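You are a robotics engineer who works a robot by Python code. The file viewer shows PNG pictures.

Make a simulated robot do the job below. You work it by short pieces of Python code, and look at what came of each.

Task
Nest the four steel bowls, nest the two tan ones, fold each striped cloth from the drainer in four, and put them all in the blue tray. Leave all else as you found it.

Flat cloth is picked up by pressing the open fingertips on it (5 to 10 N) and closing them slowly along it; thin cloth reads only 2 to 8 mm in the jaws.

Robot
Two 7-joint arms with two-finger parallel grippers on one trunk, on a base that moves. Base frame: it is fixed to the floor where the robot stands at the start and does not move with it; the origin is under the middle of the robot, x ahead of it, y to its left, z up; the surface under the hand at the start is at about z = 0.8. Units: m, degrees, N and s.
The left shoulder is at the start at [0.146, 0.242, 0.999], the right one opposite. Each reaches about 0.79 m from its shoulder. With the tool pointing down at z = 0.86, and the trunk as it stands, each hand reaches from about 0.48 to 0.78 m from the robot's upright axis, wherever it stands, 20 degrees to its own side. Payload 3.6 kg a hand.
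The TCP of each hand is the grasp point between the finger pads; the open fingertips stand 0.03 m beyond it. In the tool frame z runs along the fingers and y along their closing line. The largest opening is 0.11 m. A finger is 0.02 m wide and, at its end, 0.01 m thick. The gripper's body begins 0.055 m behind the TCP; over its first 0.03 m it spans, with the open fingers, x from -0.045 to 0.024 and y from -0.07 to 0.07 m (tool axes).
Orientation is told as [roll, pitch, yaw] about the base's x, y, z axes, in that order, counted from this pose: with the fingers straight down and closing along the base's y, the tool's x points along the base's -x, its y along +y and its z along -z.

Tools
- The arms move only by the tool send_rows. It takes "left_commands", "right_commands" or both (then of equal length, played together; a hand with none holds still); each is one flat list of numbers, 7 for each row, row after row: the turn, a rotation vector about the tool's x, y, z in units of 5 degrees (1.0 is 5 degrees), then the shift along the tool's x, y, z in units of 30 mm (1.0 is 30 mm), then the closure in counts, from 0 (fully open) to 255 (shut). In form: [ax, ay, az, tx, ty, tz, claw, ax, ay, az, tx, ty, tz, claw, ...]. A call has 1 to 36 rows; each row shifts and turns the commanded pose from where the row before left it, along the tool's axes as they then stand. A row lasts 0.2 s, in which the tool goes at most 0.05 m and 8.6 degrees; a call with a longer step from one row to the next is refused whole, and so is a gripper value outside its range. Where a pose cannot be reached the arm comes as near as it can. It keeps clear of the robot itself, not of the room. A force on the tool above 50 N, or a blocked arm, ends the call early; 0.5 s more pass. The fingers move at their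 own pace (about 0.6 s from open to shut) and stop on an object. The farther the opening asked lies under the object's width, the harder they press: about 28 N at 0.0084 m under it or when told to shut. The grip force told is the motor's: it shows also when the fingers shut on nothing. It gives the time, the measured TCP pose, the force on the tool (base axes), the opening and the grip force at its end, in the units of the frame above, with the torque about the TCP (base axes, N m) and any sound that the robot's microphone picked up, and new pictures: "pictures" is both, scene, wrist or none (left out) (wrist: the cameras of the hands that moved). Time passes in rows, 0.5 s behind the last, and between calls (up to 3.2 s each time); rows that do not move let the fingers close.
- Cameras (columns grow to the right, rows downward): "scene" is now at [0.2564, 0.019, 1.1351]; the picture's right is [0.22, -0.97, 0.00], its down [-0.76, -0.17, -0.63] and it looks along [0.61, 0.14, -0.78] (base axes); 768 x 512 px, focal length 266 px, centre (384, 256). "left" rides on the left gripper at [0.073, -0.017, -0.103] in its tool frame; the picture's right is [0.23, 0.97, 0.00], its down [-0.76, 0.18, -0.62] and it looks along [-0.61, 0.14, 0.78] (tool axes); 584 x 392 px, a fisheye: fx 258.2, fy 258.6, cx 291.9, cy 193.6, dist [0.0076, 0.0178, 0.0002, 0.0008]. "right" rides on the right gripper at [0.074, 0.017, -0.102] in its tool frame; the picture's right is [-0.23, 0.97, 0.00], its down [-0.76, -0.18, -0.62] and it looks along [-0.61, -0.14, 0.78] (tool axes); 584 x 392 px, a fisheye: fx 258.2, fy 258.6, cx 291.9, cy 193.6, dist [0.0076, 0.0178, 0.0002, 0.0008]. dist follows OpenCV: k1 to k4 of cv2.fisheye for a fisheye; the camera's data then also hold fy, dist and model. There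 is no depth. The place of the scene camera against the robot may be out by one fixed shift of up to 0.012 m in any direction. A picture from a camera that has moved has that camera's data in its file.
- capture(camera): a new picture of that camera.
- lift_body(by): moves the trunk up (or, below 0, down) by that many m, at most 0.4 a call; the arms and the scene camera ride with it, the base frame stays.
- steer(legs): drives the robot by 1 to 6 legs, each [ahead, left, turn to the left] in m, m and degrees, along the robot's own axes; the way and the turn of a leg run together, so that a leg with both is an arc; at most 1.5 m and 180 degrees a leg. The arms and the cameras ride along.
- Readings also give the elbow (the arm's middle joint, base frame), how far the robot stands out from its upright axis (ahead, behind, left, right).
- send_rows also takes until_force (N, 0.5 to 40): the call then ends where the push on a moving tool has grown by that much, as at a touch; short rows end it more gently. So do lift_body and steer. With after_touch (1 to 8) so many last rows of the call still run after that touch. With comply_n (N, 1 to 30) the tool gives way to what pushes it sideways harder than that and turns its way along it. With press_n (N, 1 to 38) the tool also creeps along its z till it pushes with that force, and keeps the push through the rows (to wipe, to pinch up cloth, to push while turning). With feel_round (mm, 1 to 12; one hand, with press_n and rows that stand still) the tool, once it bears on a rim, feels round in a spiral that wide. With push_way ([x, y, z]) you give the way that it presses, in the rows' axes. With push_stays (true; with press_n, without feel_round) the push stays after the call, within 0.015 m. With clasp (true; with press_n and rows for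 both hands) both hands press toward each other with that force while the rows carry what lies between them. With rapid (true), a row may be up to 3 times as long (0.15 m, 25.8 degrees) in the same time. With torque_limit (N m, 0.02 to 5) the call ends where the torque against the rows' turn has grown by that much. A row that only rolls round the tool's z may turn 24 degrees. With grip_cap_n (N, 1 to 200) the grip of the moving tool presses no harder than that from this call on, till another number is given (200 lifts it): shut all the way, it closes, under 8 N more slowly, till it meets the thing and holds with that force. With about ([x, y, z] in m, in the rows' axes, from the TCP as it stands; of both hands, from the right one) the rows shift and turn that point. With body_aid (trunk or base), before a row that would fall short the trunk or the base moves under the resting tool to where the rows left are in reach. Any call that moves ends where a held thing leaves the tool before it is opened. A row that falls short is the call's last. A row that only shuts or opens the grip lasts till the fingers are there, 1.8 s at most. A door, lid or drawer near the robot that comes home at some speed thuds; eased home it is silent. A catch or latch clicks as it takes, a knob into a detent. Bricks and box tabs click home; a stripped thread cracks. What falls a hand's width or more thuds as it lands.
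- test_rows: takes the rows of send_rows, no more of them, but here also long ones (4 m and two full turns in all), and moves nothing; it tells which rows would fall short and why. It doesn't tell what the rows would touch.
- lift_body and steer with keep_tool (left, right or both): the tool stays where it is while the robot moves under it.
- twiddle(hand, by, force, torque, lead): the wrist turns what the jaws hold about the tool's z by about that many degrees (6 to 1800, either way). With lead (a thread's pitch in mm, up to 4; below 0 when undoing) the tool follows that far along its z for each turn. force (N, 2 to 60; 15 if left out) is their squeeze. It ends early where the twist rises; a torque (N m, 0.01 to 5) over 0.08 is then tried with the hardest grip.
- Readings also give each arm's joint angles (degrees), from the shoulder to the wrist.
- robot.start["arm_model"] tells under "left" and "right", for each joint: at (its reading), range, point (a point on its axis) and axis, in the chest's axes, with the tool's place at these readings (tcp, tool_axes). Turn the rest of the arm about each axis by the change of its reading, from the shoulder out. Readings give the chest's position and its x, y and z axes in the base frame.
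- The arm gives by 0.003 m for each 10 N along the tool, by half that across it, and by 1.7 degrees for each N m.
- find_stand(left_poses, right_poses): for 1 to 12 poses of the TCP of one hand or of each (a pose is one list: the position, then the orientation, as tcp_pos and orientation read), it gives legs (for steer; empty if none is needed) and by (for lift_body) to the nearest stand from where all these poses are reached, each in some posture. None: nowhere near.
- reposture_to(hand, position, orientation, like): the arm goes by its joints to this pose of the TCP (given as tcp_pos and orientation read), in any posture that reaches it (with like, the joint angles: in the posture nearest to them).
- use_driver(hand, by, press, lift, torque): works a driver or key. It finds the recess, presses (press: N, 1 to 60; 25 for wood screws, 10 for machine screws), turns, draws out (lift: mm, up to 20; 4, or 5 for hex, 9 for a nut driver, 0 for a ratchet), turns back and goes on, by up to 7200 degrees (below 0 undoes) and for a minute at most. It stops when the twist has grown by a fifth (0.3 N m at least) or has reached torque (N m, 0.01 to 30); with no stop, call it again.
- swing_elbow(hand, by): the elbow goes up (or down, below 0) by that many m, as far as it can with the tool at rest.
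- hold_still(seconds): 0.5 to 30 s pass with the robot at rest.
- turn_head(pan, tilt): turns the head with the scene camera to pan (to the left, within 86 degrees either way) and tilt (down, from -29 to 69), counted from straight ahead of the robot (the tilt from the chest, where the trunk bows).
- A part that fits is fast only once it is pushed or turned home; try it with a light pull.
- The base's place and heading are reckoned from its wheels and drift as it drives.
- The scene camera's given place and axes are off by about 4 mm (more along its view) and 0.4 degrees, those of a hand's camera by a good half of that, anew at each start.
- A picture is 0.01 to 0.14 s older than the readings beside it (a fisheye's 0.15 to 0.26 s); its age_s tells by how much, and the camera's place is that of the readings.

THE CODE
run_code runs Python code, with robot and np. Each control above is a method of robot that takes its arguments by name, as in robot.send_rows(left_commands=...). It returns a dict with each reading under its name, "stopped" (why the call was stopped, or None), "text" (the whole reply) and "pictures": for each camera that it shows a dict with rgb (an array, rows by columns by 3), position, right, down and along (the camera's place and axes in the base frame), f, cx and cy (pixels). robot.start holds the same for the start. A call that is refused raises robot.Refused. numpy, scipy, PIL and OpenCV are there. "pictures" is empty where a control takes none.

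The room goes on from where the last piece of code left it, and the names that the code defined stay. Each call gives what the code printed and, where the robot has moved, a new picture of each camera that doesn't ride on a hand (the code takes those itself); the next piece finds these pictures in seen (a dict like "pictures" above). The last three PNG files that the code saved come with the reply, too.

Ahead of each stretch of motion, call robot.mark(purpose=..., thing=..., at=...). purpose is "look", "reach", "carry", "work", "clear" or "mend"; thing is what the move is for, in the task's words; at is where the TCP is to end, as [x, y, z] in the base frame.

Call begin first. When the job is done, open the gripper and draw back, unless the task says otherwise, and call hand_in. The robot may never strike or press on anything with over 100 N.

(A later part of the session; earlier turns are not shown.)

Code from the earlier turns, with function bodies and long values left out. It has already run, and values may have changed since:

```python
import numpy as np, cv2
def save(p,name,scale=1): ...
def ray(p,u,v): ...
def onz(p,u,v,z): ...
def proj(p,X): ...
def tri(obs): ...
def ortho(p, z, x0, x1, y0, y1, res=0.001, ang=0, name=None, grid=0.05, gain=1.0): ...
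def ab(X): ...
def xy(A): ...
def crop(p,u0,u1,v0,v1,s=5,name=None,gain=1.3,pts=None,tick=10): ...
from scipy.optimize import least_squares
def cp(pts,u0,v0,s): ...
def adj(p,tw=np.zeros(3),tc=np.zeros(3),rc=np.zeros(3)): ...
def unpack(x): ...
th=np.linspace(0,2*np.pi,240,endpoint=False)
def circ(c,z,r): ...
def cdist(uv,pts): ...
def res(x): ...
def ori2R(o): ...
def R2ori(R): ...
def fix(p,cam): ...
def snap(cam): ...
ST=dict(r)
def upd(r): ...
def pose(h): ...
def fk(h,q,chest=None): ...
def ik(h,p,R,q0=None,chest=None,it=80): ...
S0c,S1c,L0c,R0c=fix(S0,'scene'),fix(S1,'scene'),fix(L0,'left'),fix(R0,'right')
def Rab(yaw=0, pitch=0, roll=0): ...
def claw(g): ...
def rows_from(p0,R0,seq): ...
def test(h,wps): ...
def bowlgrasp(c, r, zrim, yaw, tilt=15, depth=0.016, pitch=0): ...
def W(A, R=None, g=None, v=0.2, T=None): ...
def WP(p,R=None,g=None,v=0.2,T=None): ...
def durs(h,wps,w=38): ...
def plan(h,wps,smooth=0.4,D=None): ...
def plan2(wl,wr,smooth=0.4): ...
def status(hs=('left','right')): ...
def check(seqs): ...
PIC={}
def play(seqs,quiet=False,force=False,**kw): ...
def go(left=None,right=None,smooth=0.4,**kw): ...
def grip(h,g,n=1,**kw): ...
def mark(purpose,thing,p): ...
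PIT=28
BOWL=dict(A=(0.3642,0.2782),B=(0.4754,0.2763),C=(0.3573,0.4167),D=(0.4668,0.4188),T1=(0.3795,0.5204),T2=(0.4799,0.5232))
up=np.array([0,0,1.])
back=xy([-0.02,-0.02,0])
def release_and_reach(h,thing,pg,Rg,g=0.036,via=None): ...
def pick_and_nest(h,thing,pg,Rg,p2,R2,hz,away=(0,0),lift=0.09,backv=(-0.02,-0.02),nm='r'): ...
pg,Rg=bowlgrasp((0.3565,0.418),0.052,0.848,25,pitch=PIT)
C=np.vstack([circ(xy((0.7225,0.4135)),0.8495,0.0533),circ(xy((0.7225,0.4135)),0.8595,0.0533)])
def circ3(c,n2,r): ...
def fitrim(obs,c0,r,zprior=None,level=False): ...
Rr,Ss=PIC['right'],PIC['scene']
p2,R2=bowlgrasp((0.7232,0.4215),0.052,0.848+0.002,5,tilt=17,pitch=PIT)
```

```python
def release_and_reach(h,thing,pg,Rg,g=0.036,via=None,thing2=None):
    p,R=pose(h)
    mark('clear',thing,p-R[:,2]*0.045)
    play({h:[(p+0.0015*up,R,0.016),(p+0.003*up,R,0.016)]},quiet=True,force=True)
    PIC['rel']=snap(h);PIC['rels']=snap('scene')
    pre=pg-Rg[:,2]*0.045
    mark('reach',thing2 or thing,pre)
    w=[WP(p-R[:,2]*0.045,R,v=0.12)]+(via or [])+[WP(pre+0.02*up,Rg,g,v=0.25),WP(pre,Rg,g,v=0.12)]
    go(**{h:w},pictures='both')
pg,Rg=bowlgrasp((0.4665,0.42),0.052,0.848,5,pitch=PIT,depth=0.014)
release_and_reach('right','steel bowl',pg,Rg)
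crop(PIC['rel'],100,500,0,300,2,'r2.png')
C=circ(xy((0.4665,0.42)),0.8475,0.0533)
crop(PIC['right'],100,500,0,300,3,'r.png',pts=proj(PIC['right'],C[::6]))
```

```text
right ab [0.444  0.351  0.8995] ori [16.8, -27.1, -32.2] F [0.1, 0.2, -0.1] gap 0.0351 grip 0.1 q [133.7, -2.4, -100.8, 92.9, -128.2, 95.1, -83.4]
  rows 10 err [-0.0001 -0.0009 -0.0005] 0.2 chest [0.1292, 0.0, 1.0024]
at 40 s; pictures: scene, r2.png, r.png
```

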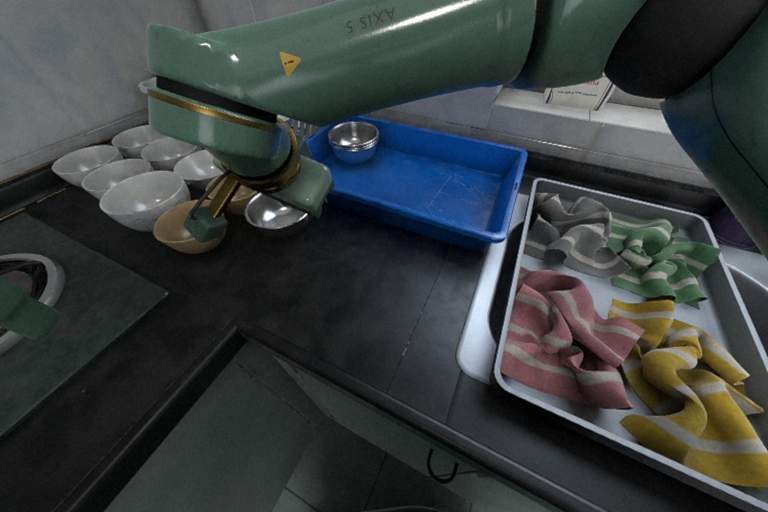

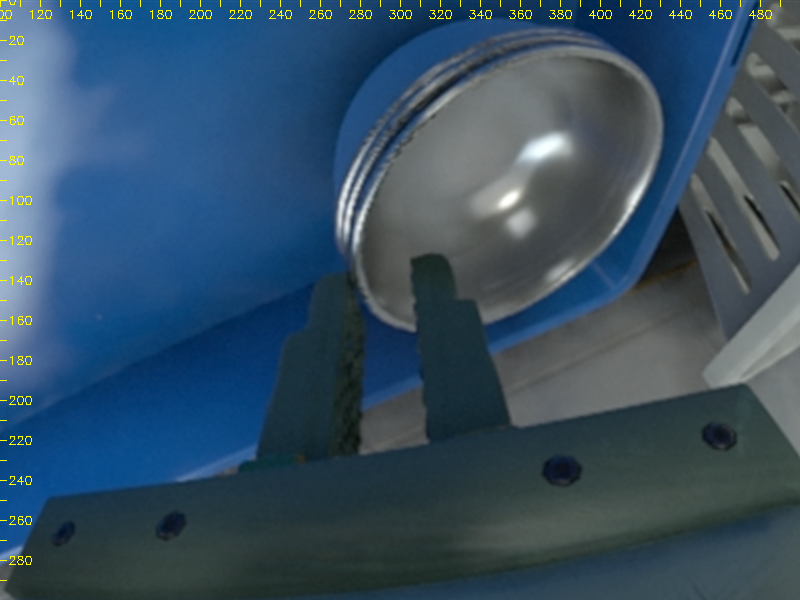

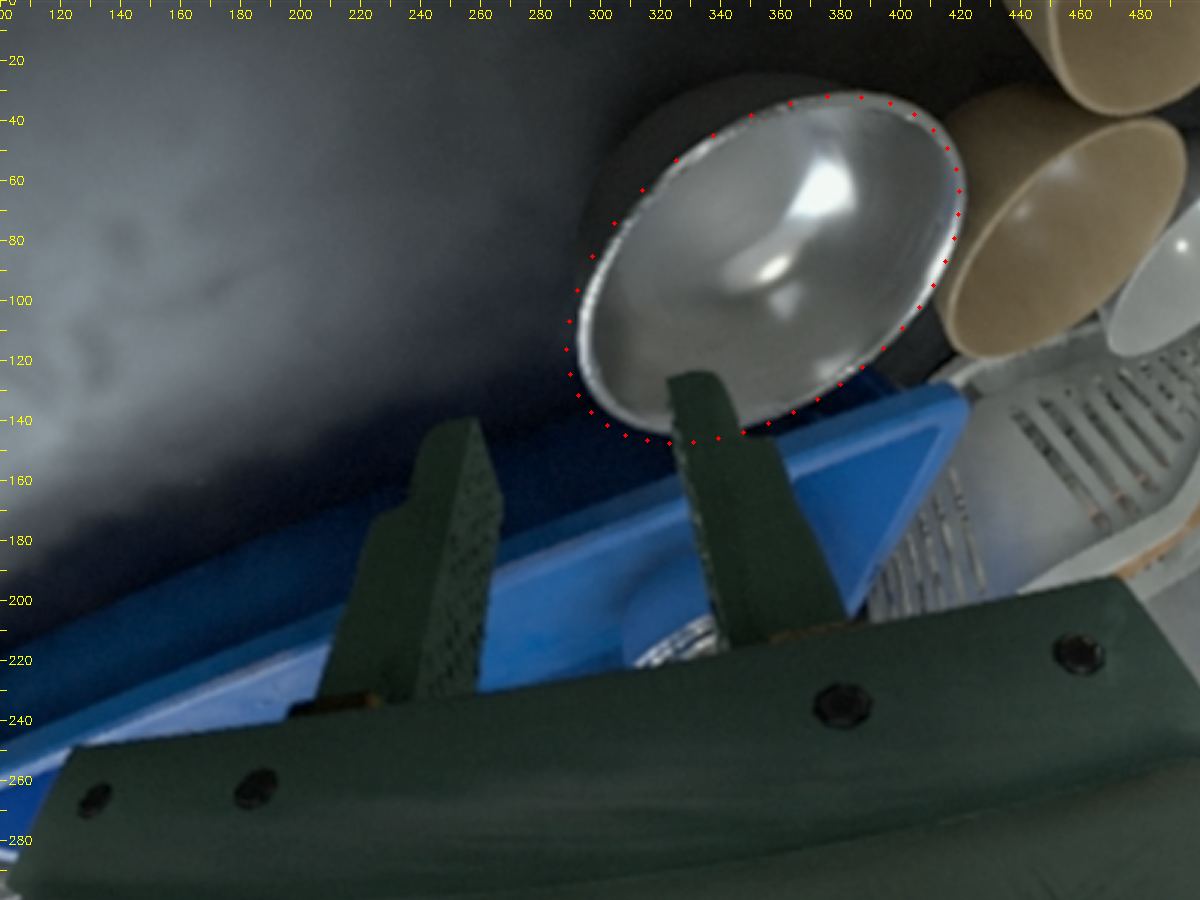

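```python
top=fitrim([(PIC['rel'],cp([(357,250),(385,170),(450,100),(530,58),(590,50),(645,75),(660,130),(635,200),(570,275),(500,318),(400,328),(365,295)],100,0,2),1)],xy([0.7245,0.4235,0.86]),0.0533,level=True)
c=ab(top[:3])
assert np.hypot(c[0]-0.7245,c[1]-0.4235)<0.008
pg,Rg=bowlgrasp((0.4655,0.4215),0.052,0.847,5,pitch=PIT,depth=0.015)
p2,R2=bowlgrasp((c[0]-0.001,c[1]-0.002),0.052,0.848+0.002,5,tilt=17,pitch=PIT)
pick_and_nest('right','steel bowl',pg,Rg,p2,R2,0.026,away=(-0.008,-0.006),lift=0.09)
```

```text
centre ab [0.7257 0.4227 0.8581] tilt (a,b) deg [-0.0049  0.017 ] rms 0.9
right ab [0.4631 0.3656 0.8603] ori [16.7, -26.9, -32.3] F [0.2, -0.2, 1.4] gap 0.0021 grip 27.9 q [128.7, -3.9, -104.0, 88.1, -130.4, 90.9, -83.2]
right ab [0.7224 0.3658 0.899 ] ori [19.0, -26.6, -33.4] F [-0.3, 0.0, -0.3] gap 0.0019 grip 28.3 q [119.2, -6.9, -99.2, 26.1, -115.1, 76.6, -136.8]
  rows 14 err [ 0.0001  0.0012 -0.0008] 0.2 chest [0.1282, 0.0002, 1.0048]
STOPPED stopped in row 6 (right hand): the force on the tool changed by as much as was asked; the commanded pose now lies on the row's line, as far along as the tool got
right ab [0.7234 0.3638 0.8849] ori [19.3, -26.4, -33.1] F [-0.3, -0.6, 0.9] gap 0.0019 grip 27.8 q [118.0, -4.9, -99.3, 29.5, -115.5, 74.8, -134.6]
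  rows 6 err [-0.0001 -0.001   0.0111] 0.5 chest [0.128, 0.0002, 1.0047]
height over floor seat 0.023078862247560616
at 47 s; pictures: scene, r.png, r2.png
```

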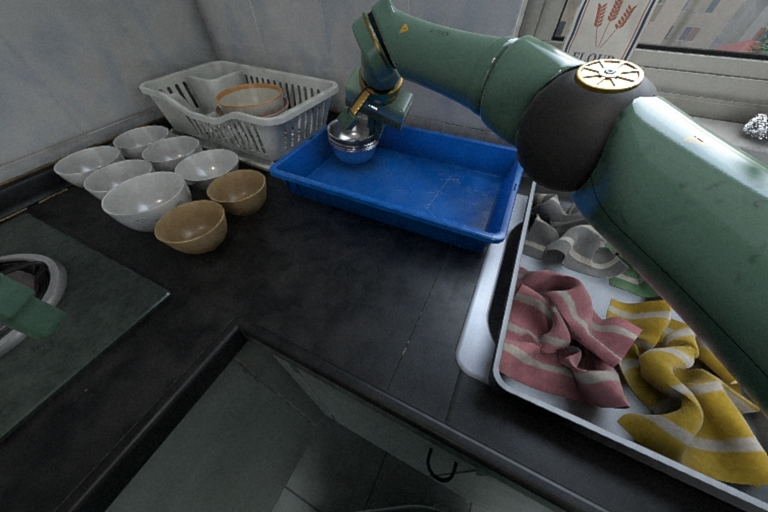

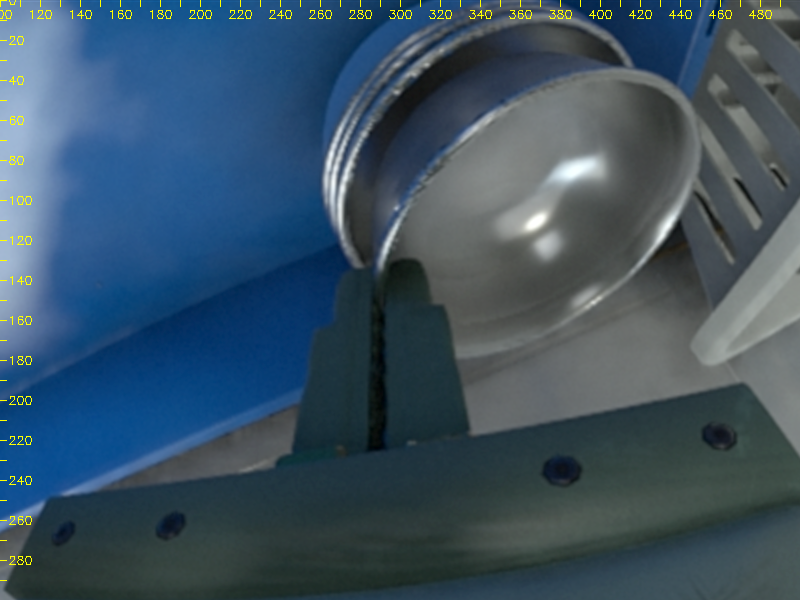

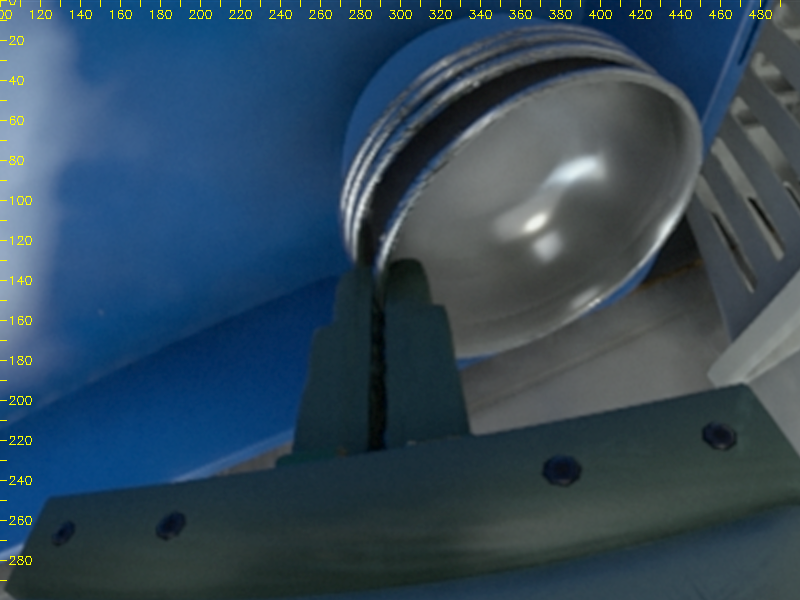

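```python
for nm in ['T1','T2']:
    for yaw in [10,25,40]:
        p,R=bowlgrasp(BOWL[nm],0.048,0.853,yaw,pitch=PIT)
        pp,RR=bowlgrasp((0.606,0.422),0.048,0.855,10,pitch=PIT)
        print(nm,yaw,test('right',[(p-R[:,2]*0.045+0.02*up,R),(p,R),(p+0.09*up+xy([0,-0.02,0]),R),(pp+0.09*up,RR),(pp,RR)]))
Ss=snap('scene')
C=np.vstack([circ(xy(BOWL[k]),0.8529,0.0487) for k in ['T1','T2']])
crop(Ss,130,290,150,270,8,'c0.png',pts=proj(Ss,C[::10]))
```

```text
T1 10 right hand would fall short: row 1, 2, 3 (row 1: joint 2 at its end (1 is at the shoulder); short by 0.018 m and 0.0 degrees; another posture of the arm reaches the last pose; with body_aid the robot looks for a place from which the rows are in reach)
T1 25 every row is in reach
T1 40 every row is in reach
T2 10 every row is in reach
T2 25 every row is in reach
T2 40 every row is in reach
at 47 s; pictures: scene, c0.png
```

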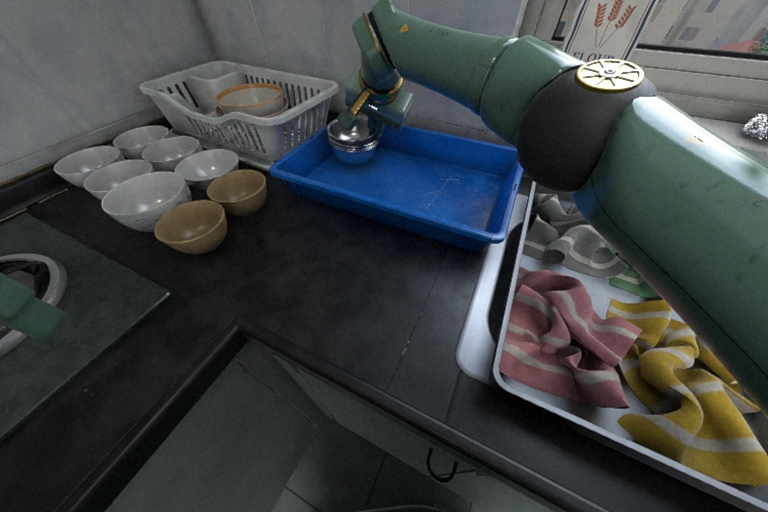

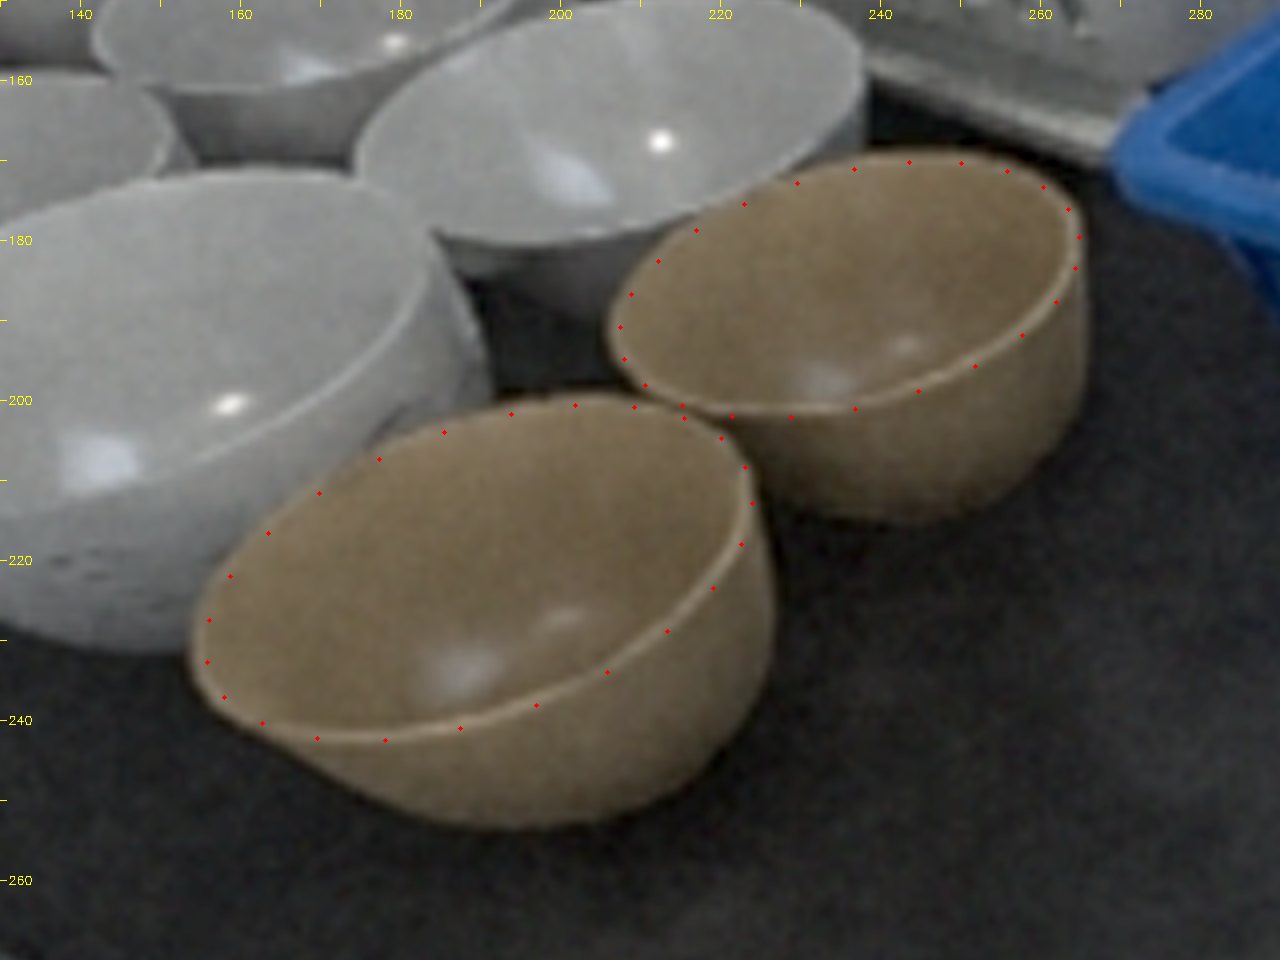

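```python
pg,Rg=bowlgrasp((0.379,0.5215),0.048,0.853,28,tilt=12,pitch=PIT,depth=0.018)
release_and_reach('right','steel bowl',pg,Rg,thing2='tan bowl')
crop(PIC['rel'],100,500,0,300,2,'r2.png')
C=circ(xy((0.379,0.5215)),0.8529,0.0487)
crop(PIC['right'],100,500,0,300,3,'r.png',pts=proj(PIC['right'],C[::6]))
```

```text
right ab [0.3827 0.4576 0.8999] ori [13.4, -27.5, -8.1] F [0.2, -0.1, -0.1] gap 0.0355 grip 0.0 q [130.8, -20.5, -99.7, 67.2, -119.5, 84.5, -108.4]
  rows 12 err [ 0.      0.0003 -0.0023] 0.4 chest [0.1281, 0.0002, 1.0048]
at 51 s; pictures: scene, r2.png, r.png
```

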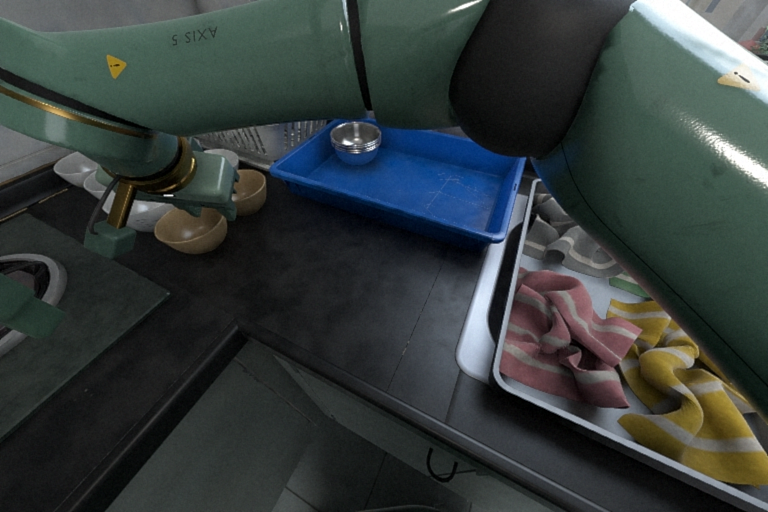

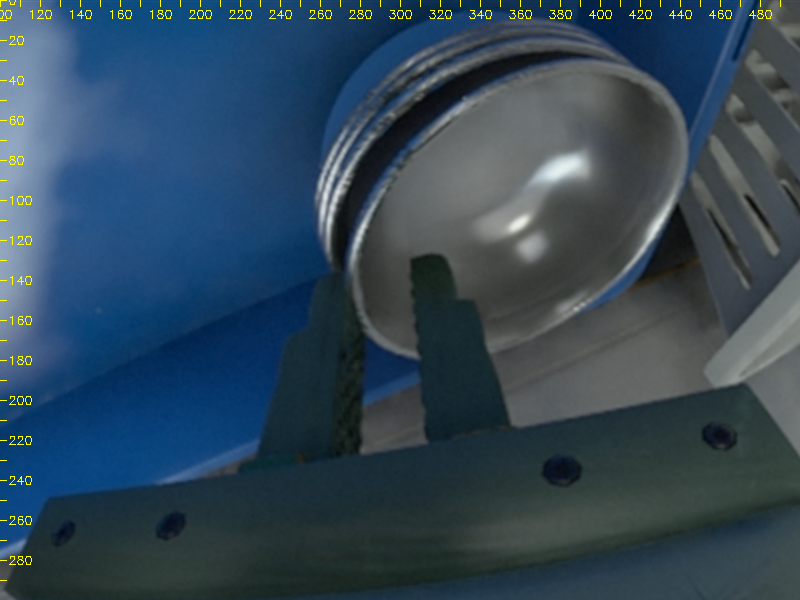

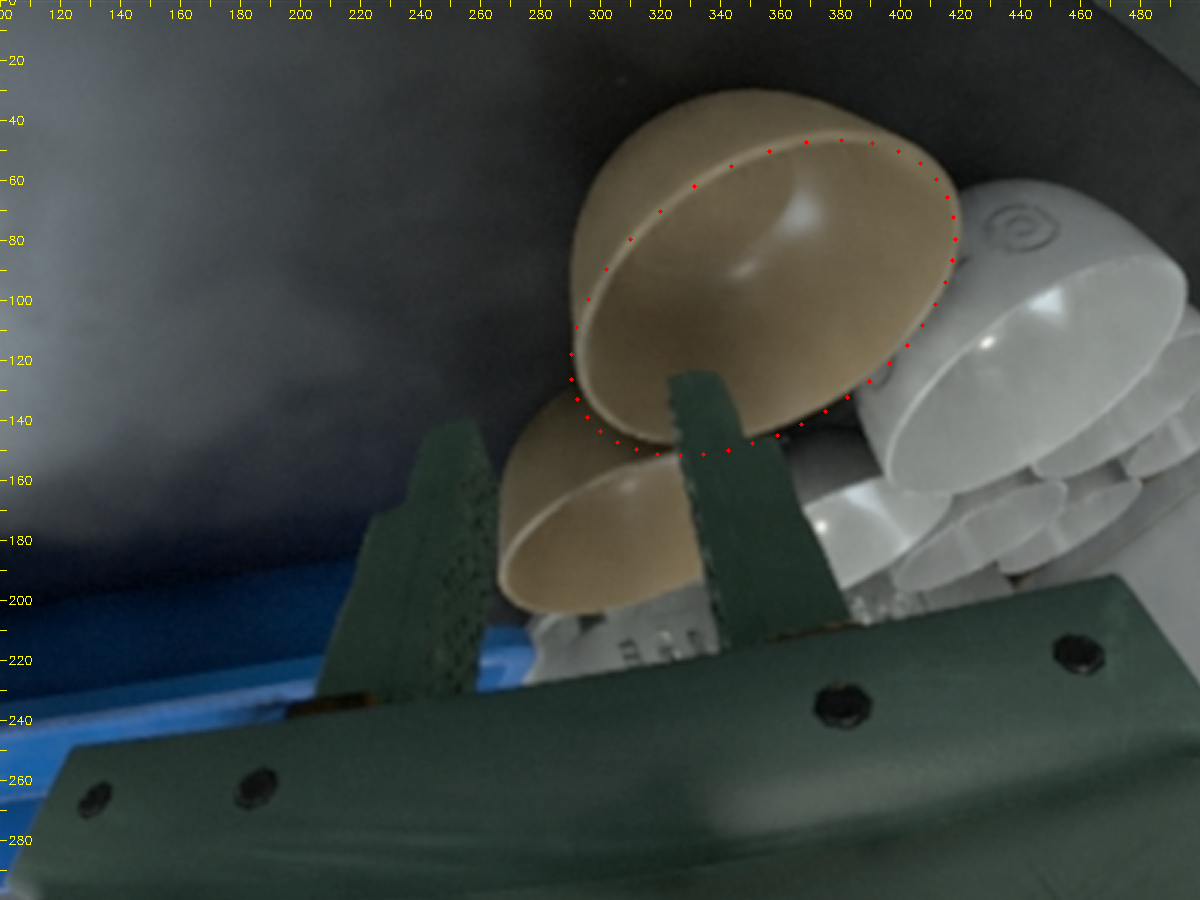

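```python
crop(PIC['scene'],300,420,100,190,8,'c0.png')
pg,Rg=bowlgrasp((0.378,0.523),0.048,0.852,28,tilt=12,pitch=PIT,depth=0.018)
TAN=(0.607,0.423)
p2,R2=bowlgrasp(TAN,0.048,0.852+0.002,8,tilt=13,pitch=PIT,depth=0.018)
pick_and_nest('right','tan bowl',pg,Rg,p2,R2,0.004,away=(-0.004,-0.018),lift=0.085,backv=(0,0))
```

```text
right ab [0.3966 0.4764 0.8634] ori [13.6, -27.3, -7.7] F [-0.1, -0.5, 1.6] gap 0.0038 grip 27.8 q [124.1, -23.3, -101.3, 59.7, -122.1, 81.3, -111.2]
right ab [0.6089 0.3723 0.8799] ori [14.5, -27.4, -28.1] F [-0.1, -0.3, -0.1] gap 0.0034 grip 27.9 q [125.1, 0.3, -104.8, 64.0, -122.3, 82.0, -111.4]
  rows 14 err [ 0.0004 -0.0002 -0.0004] 0.3 chest [0.1286, 0.0, 1.0038]
STOPPED stopped in row 5 (right hand): the force on the tool changed by as much as was asked; the commanded pose now lies on the row's line, as far along as the tool got
right ab [0.6085 0.373  0.8685] ori [14.9, -27.5, -28.4] F [-0.3, 0.0, 0.1] gap 0.0034 grip 28.3 q [124.0, 0.4, -105.2, 64.6, -123.1, 80.7, -109.7]
  rows 6 err [0.0004 0.0006 0.0142] 0.4 chest [0.1286, 0.0001, 1.0037]
height over floor seat 0.004176187560929079
at 58 s; pictures: scene, c0.png, r.png, r2.png
```

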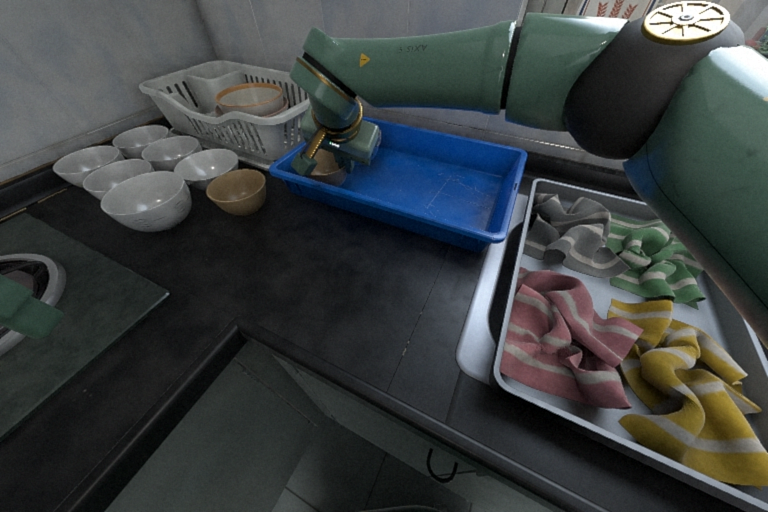

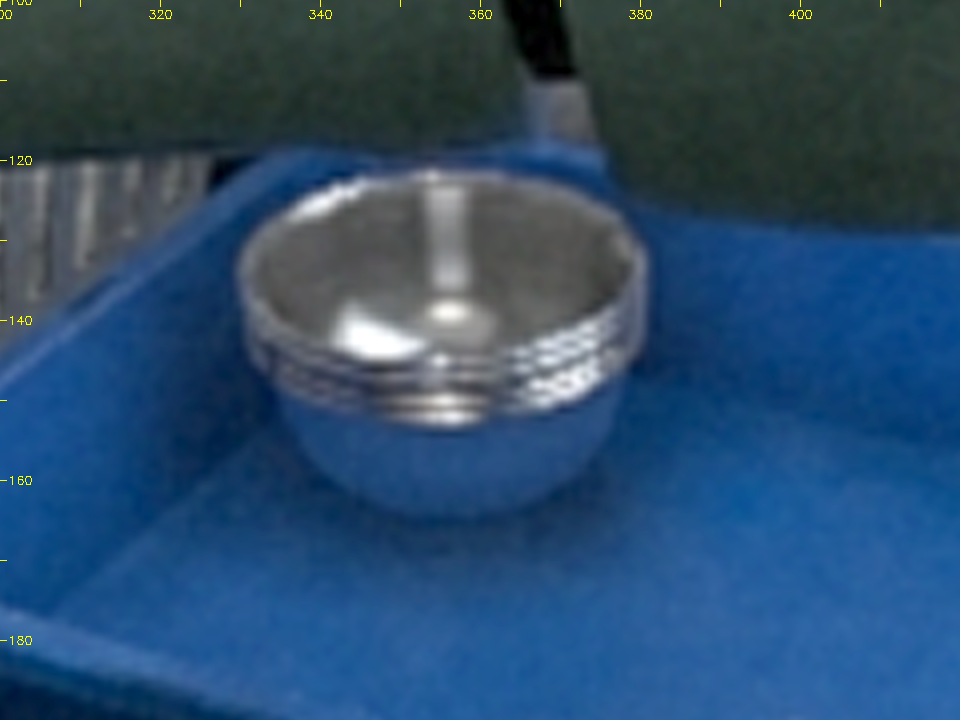

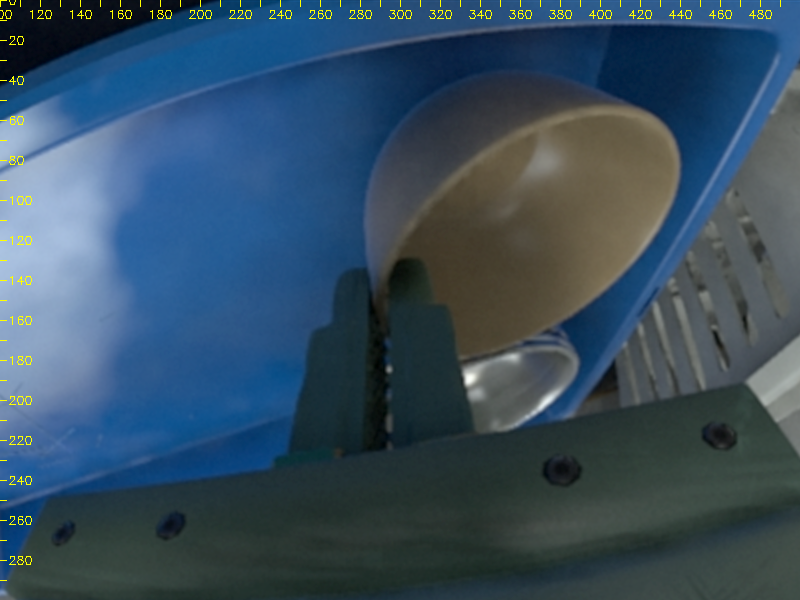

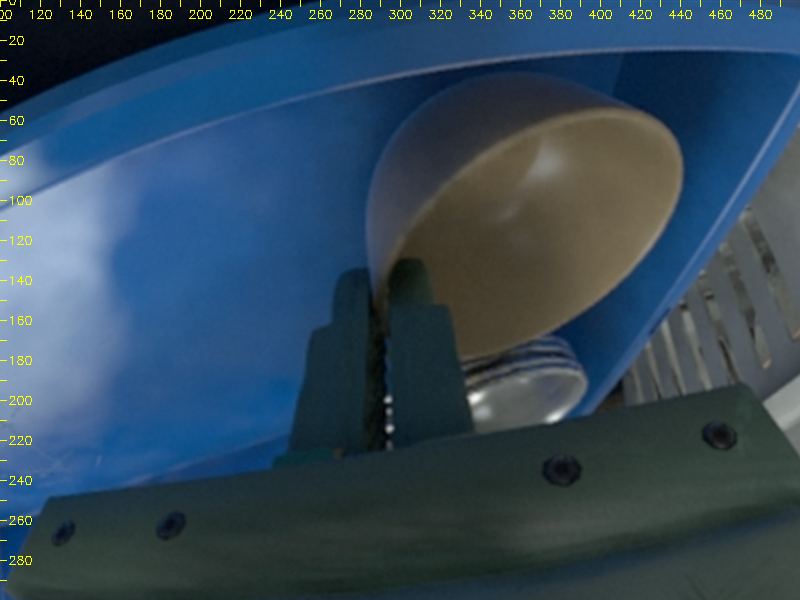

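```python
he=fitrim([(PIC['right'],cp([(395,262),(430,205),(490,150),(560,117),(620,110),(665,130),(680,175),(660,230),(610,290),(550,333),(480,355)],100,0,2),1)],xy([0.607,0.423,0.855]),0.0487)
pg,Rg=bowlgrasp((0.479,0.5245),0.048,0.852,10,tilt=13,pitch=PIT,depth=0.018)
release_and_reach('right','tan bowl',pg,Rg)
crop(PIC['rel'],100,500,0,300,2,'r2.png')
C=circ(xy((0.479,0.5245)),0.852,0.0487)
crop(PIC['right'],100,500,0,300,3,'r.png',pts=proj(PIC['right'],C[::6]))
```

```text
centre ab [0.6126 0.4279 0.8517] tilt (a,b) deg [-1.8361  1.7685] rms 0.33
right ab [0.4624 0.4613 0.9011] ori [14.4, -27.2, -26.4] F [0.1, 0.0, -0.1] gap 0.0355 grip 0.2 q [128.9, -22.9, -103.5, 50.7, -119.3, 88.9, -107.6]
  rows 8 err [-0.0005  0.0002  0.0001] 0.3 chest [0.1286, 0.0001, 1.0037]
at 60 s; pictures: scene, r2.png, r.png
```

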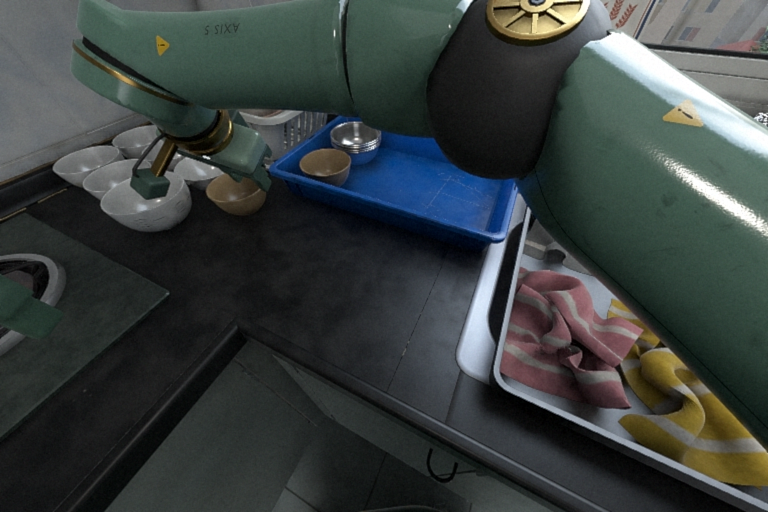

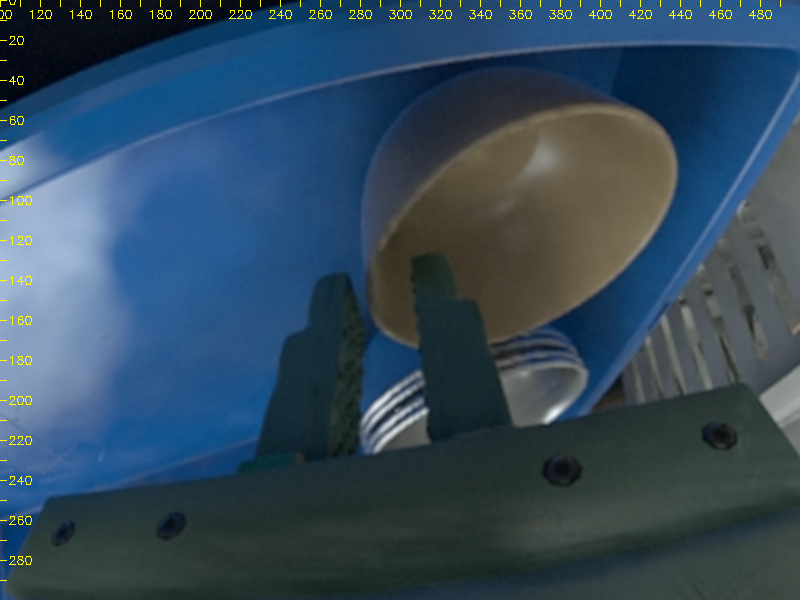

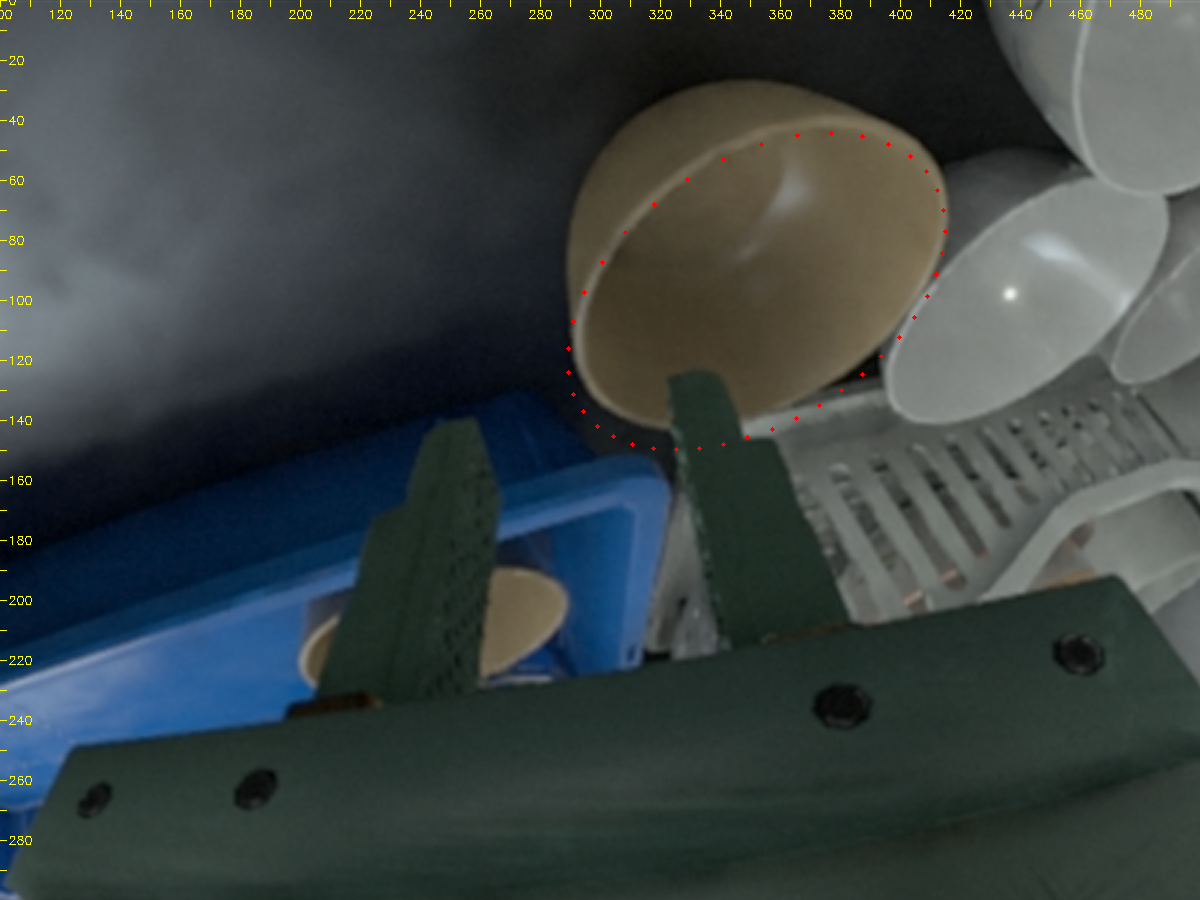

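```python
t2=fitrim([(PIC['right'],cp([(578,350),(600,265),(660,195),(740,143),(830,121),(905,140),(945,205),(925,285),(870,355),(790,400),(650,421),(600,397)],100,0,3),1)],xy([0.476,0.5245,0.852]),0.0487,level=True)
t1=fitrim([(PIC['rel'],cp([(371,290),(395,225),(450,165),(520,122),(600,104),(655,120),(676,170),(655,230),(600,290),(540,325),(395,337)],100,0,2),1)],xy([0.61,0.425,0.854]),0.0487,level=True)
c2=ab(t2[:3]);c1=ab(t1[:3])
pg,Rg=bowlgrasp((c2[0]-0.001,c2[1]-0.001),0.048,c2[2]+0.001,10,tilt=12,pitch=PIT,depth=0.018)
p2,R2=bowlgrasp((c1[0]-0.003,c1[1]-0.003),0.048,c1[2]+0.003,8,tilt=14,pitch=PIT,depth=0.018)
pick_and_nest('right','tan bowl',pg,Rg,p2,R2,0.018,away=(-0.012,-0.01),lift=0.085,backv=(0,0))
```

```text
centre ab [0.4807 0.5299 0.8453] tilt (a,b) deg [ 0.0082 -0.0046] rms 0.72
centre ab [0.6106 0.4243 0.8534] tilt (a,b) deg [0.0039 0.0041] rms 0.35
Traceback (most recent call last):
  File "code26", line 7, in <module>
    pick_and_nest('right','tan bowl',pg,Rg,p2,R2,0.018,away=(-0.012,-0.01),lift=0.085,backv=(0,0))
    ~~~~~~~~~~~~~^^^^^^^^^^^^^^^^^^^^^^^^^^^^^^^^^^^^^^^^^^^^^^^^^^^^^^^^^^^^^^^^^^^^^^^^^^^^^^^^^
  File "code15", line 4, in pick_and_nest
    go(**{h:[WP(pg,Rg,0.028,v=0.1)]},quiet=True)
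    ~~^^^^^^^^^^^^^^^^^^^^^^^^^^^^^^^^^^^^^^^^^^
  File "code9", line 67, in go
    def go(left=None,right=None,smooth=0.4,**kw): return play(plan2(left,right,smooth),**kw)
                                                         ~~~~^^^^^^^^^^^^^^^^^^^^^^^^^^^^^^^
  File "code9", line 53, in play
    if 'short' in t: raise RuntimeError(t)
                     ^^^^^^^^^^^^^^^^^^^^^
RuntimeError: right hand would fall short: row 3, 4 (row 3: joint 2 at its end (1 is at the shoulder); short by 0.012 m and 0.0 degrees; the last pose is in reach with the trunk moved by -0.1 m; with body_aid the robot looks for a place from which the rows are in reach)
at 60 s; pictures: scene
```

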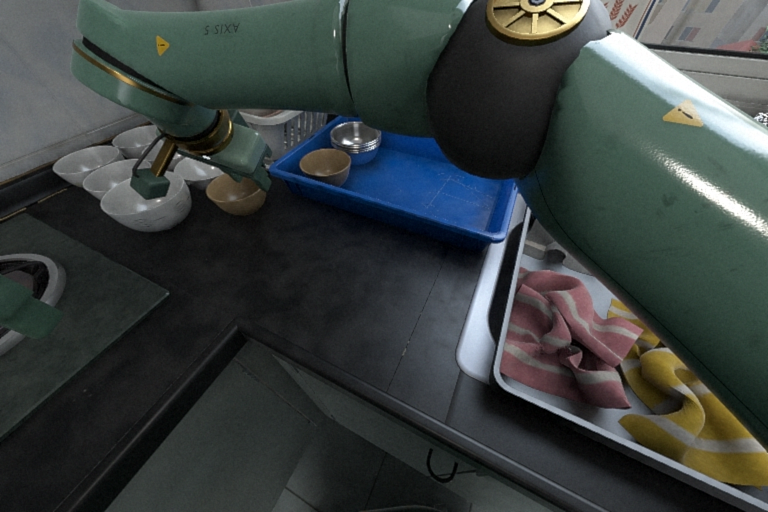

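```python
o=[(PIC['right'],cp([(578,350),(600,265),(660,195),(740,143),(830,121),(905,140),(945,205),(925,285),(870,355),(790,400),(650,421),(600,397)],100,0,3),1)]
t2=fitrim(o,xy([0.476,0.5245,0.852]),0.0478,level=True)
c2=ab(t2[:3])
for yaw in [18,22,26]:
    pg,Rg=bowlgrasp((c2[0]-0.001,c2[1]-0.001),0.0472,0.85,yaw,tilt=12,pitch=PIT,depth=0.018)
    t=check(plan2(None,[WP(pg,Rg,0.028,v=0.1)]));print(yaw,ab(pg),t)
    if 'short' not in t:break
p2,R2=bowlgrasp((c1[0]-0.003,c1[1]-0.003),0.0475,c1[2]+0.003,8,tilt=14,pitch=PIT,depth=0.018)
pick_and_nest('right','tan bowl',pg,Rg,p2,R2,0.018,away=(-0.012,-0.012),lift=0.085,backv=(0,0))
```

```text
centre ab [0.4784 0.5283 0.8474] tilt (a,b) deg [ 0.0082 -0.0046] rms 0.72
18 [0.4873 0.4786 0.8604] every row is in reach
right ab [0.4874 0.4786 0.8613] ori [13.7, -27.3, -17.9] F [0.4, -0.5, 1.3] gap 0.004 grip 28.0 q [117.5, -23.4, -95.4, 42.7, -130.9, 86.2, -120.6]
right ab [0.6096 0.3707 0.8959] ori [15.6, -26.9, -28.5] F [-0.2, 0.0, -1.0] gap 0.0036 grip 28.3 q [121.3, 2.0, -95.1, 64.3, -131.7, 89.1, -116.0]
  rows 12 err [ 0.0004 -0.0004 -0.0008] 0.4 chest [0.1285, 0.0002, 1.0043]
STOPPED stopped in row 5 (right hand): the force on the tool changed by as much as was asked; the commanded pose now lies on the row's line, as far along as the tool got
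right ab [0.609  0.371  0.8834] ori [15.6, -26.9, -28.5] F [-0.4, 0.1, -0.1] gap 0.0036 grip 27.8 q [120.2, 2.1, -95.7, 64.9, -132.2, 88.0, -114.7]
  rows 6 err [0.     0.0001 0.0127] 0.4 chest [0.1283, 0.0002, 1.0043]
height over floor seat 0.016671081025093293
at 67 s; pictures: scene, r.png, r2.png
```

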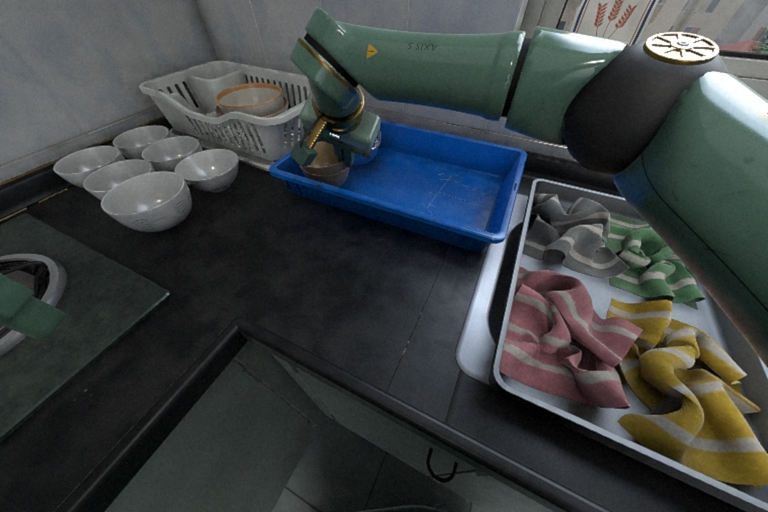

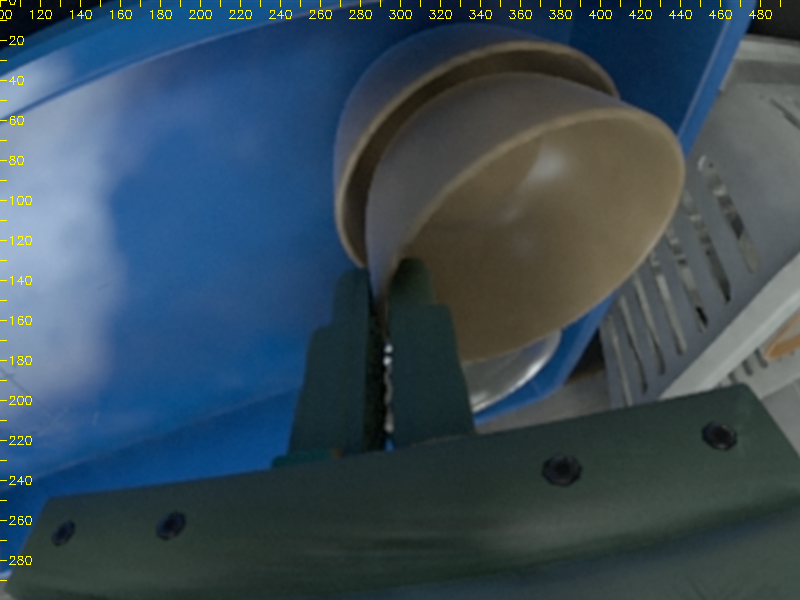

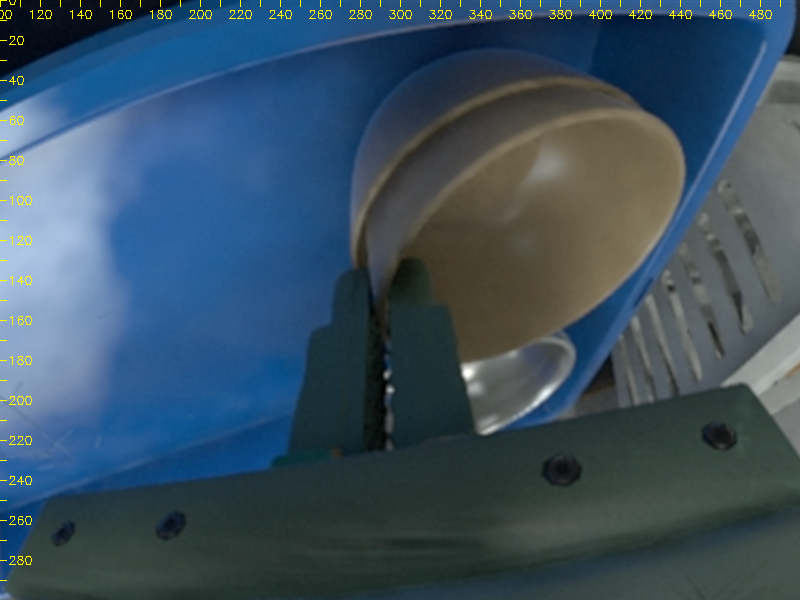

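```python
def snapavg(cam,n=4):
    ps=[robot.capture(camera=cam)['pictures'][cam] for i in range(n)]
    p=dict(ps[-1]);p['rgb']=np.mean([np.asarray(q['rgb'],float) for q in ps],0).round().astype(np.uint8)
    return fix(p,cam)
S3=snapavg('scene')
crop(S3,480,768,250,500,5,'c0.png')
crop(S3,510,740,180,320,6,'c1.png')
crop(S1c,300,540,180,390,6,'c2.png')
```

```text
at 67 s; pictures: c0.png, c1.png, c2.png
```

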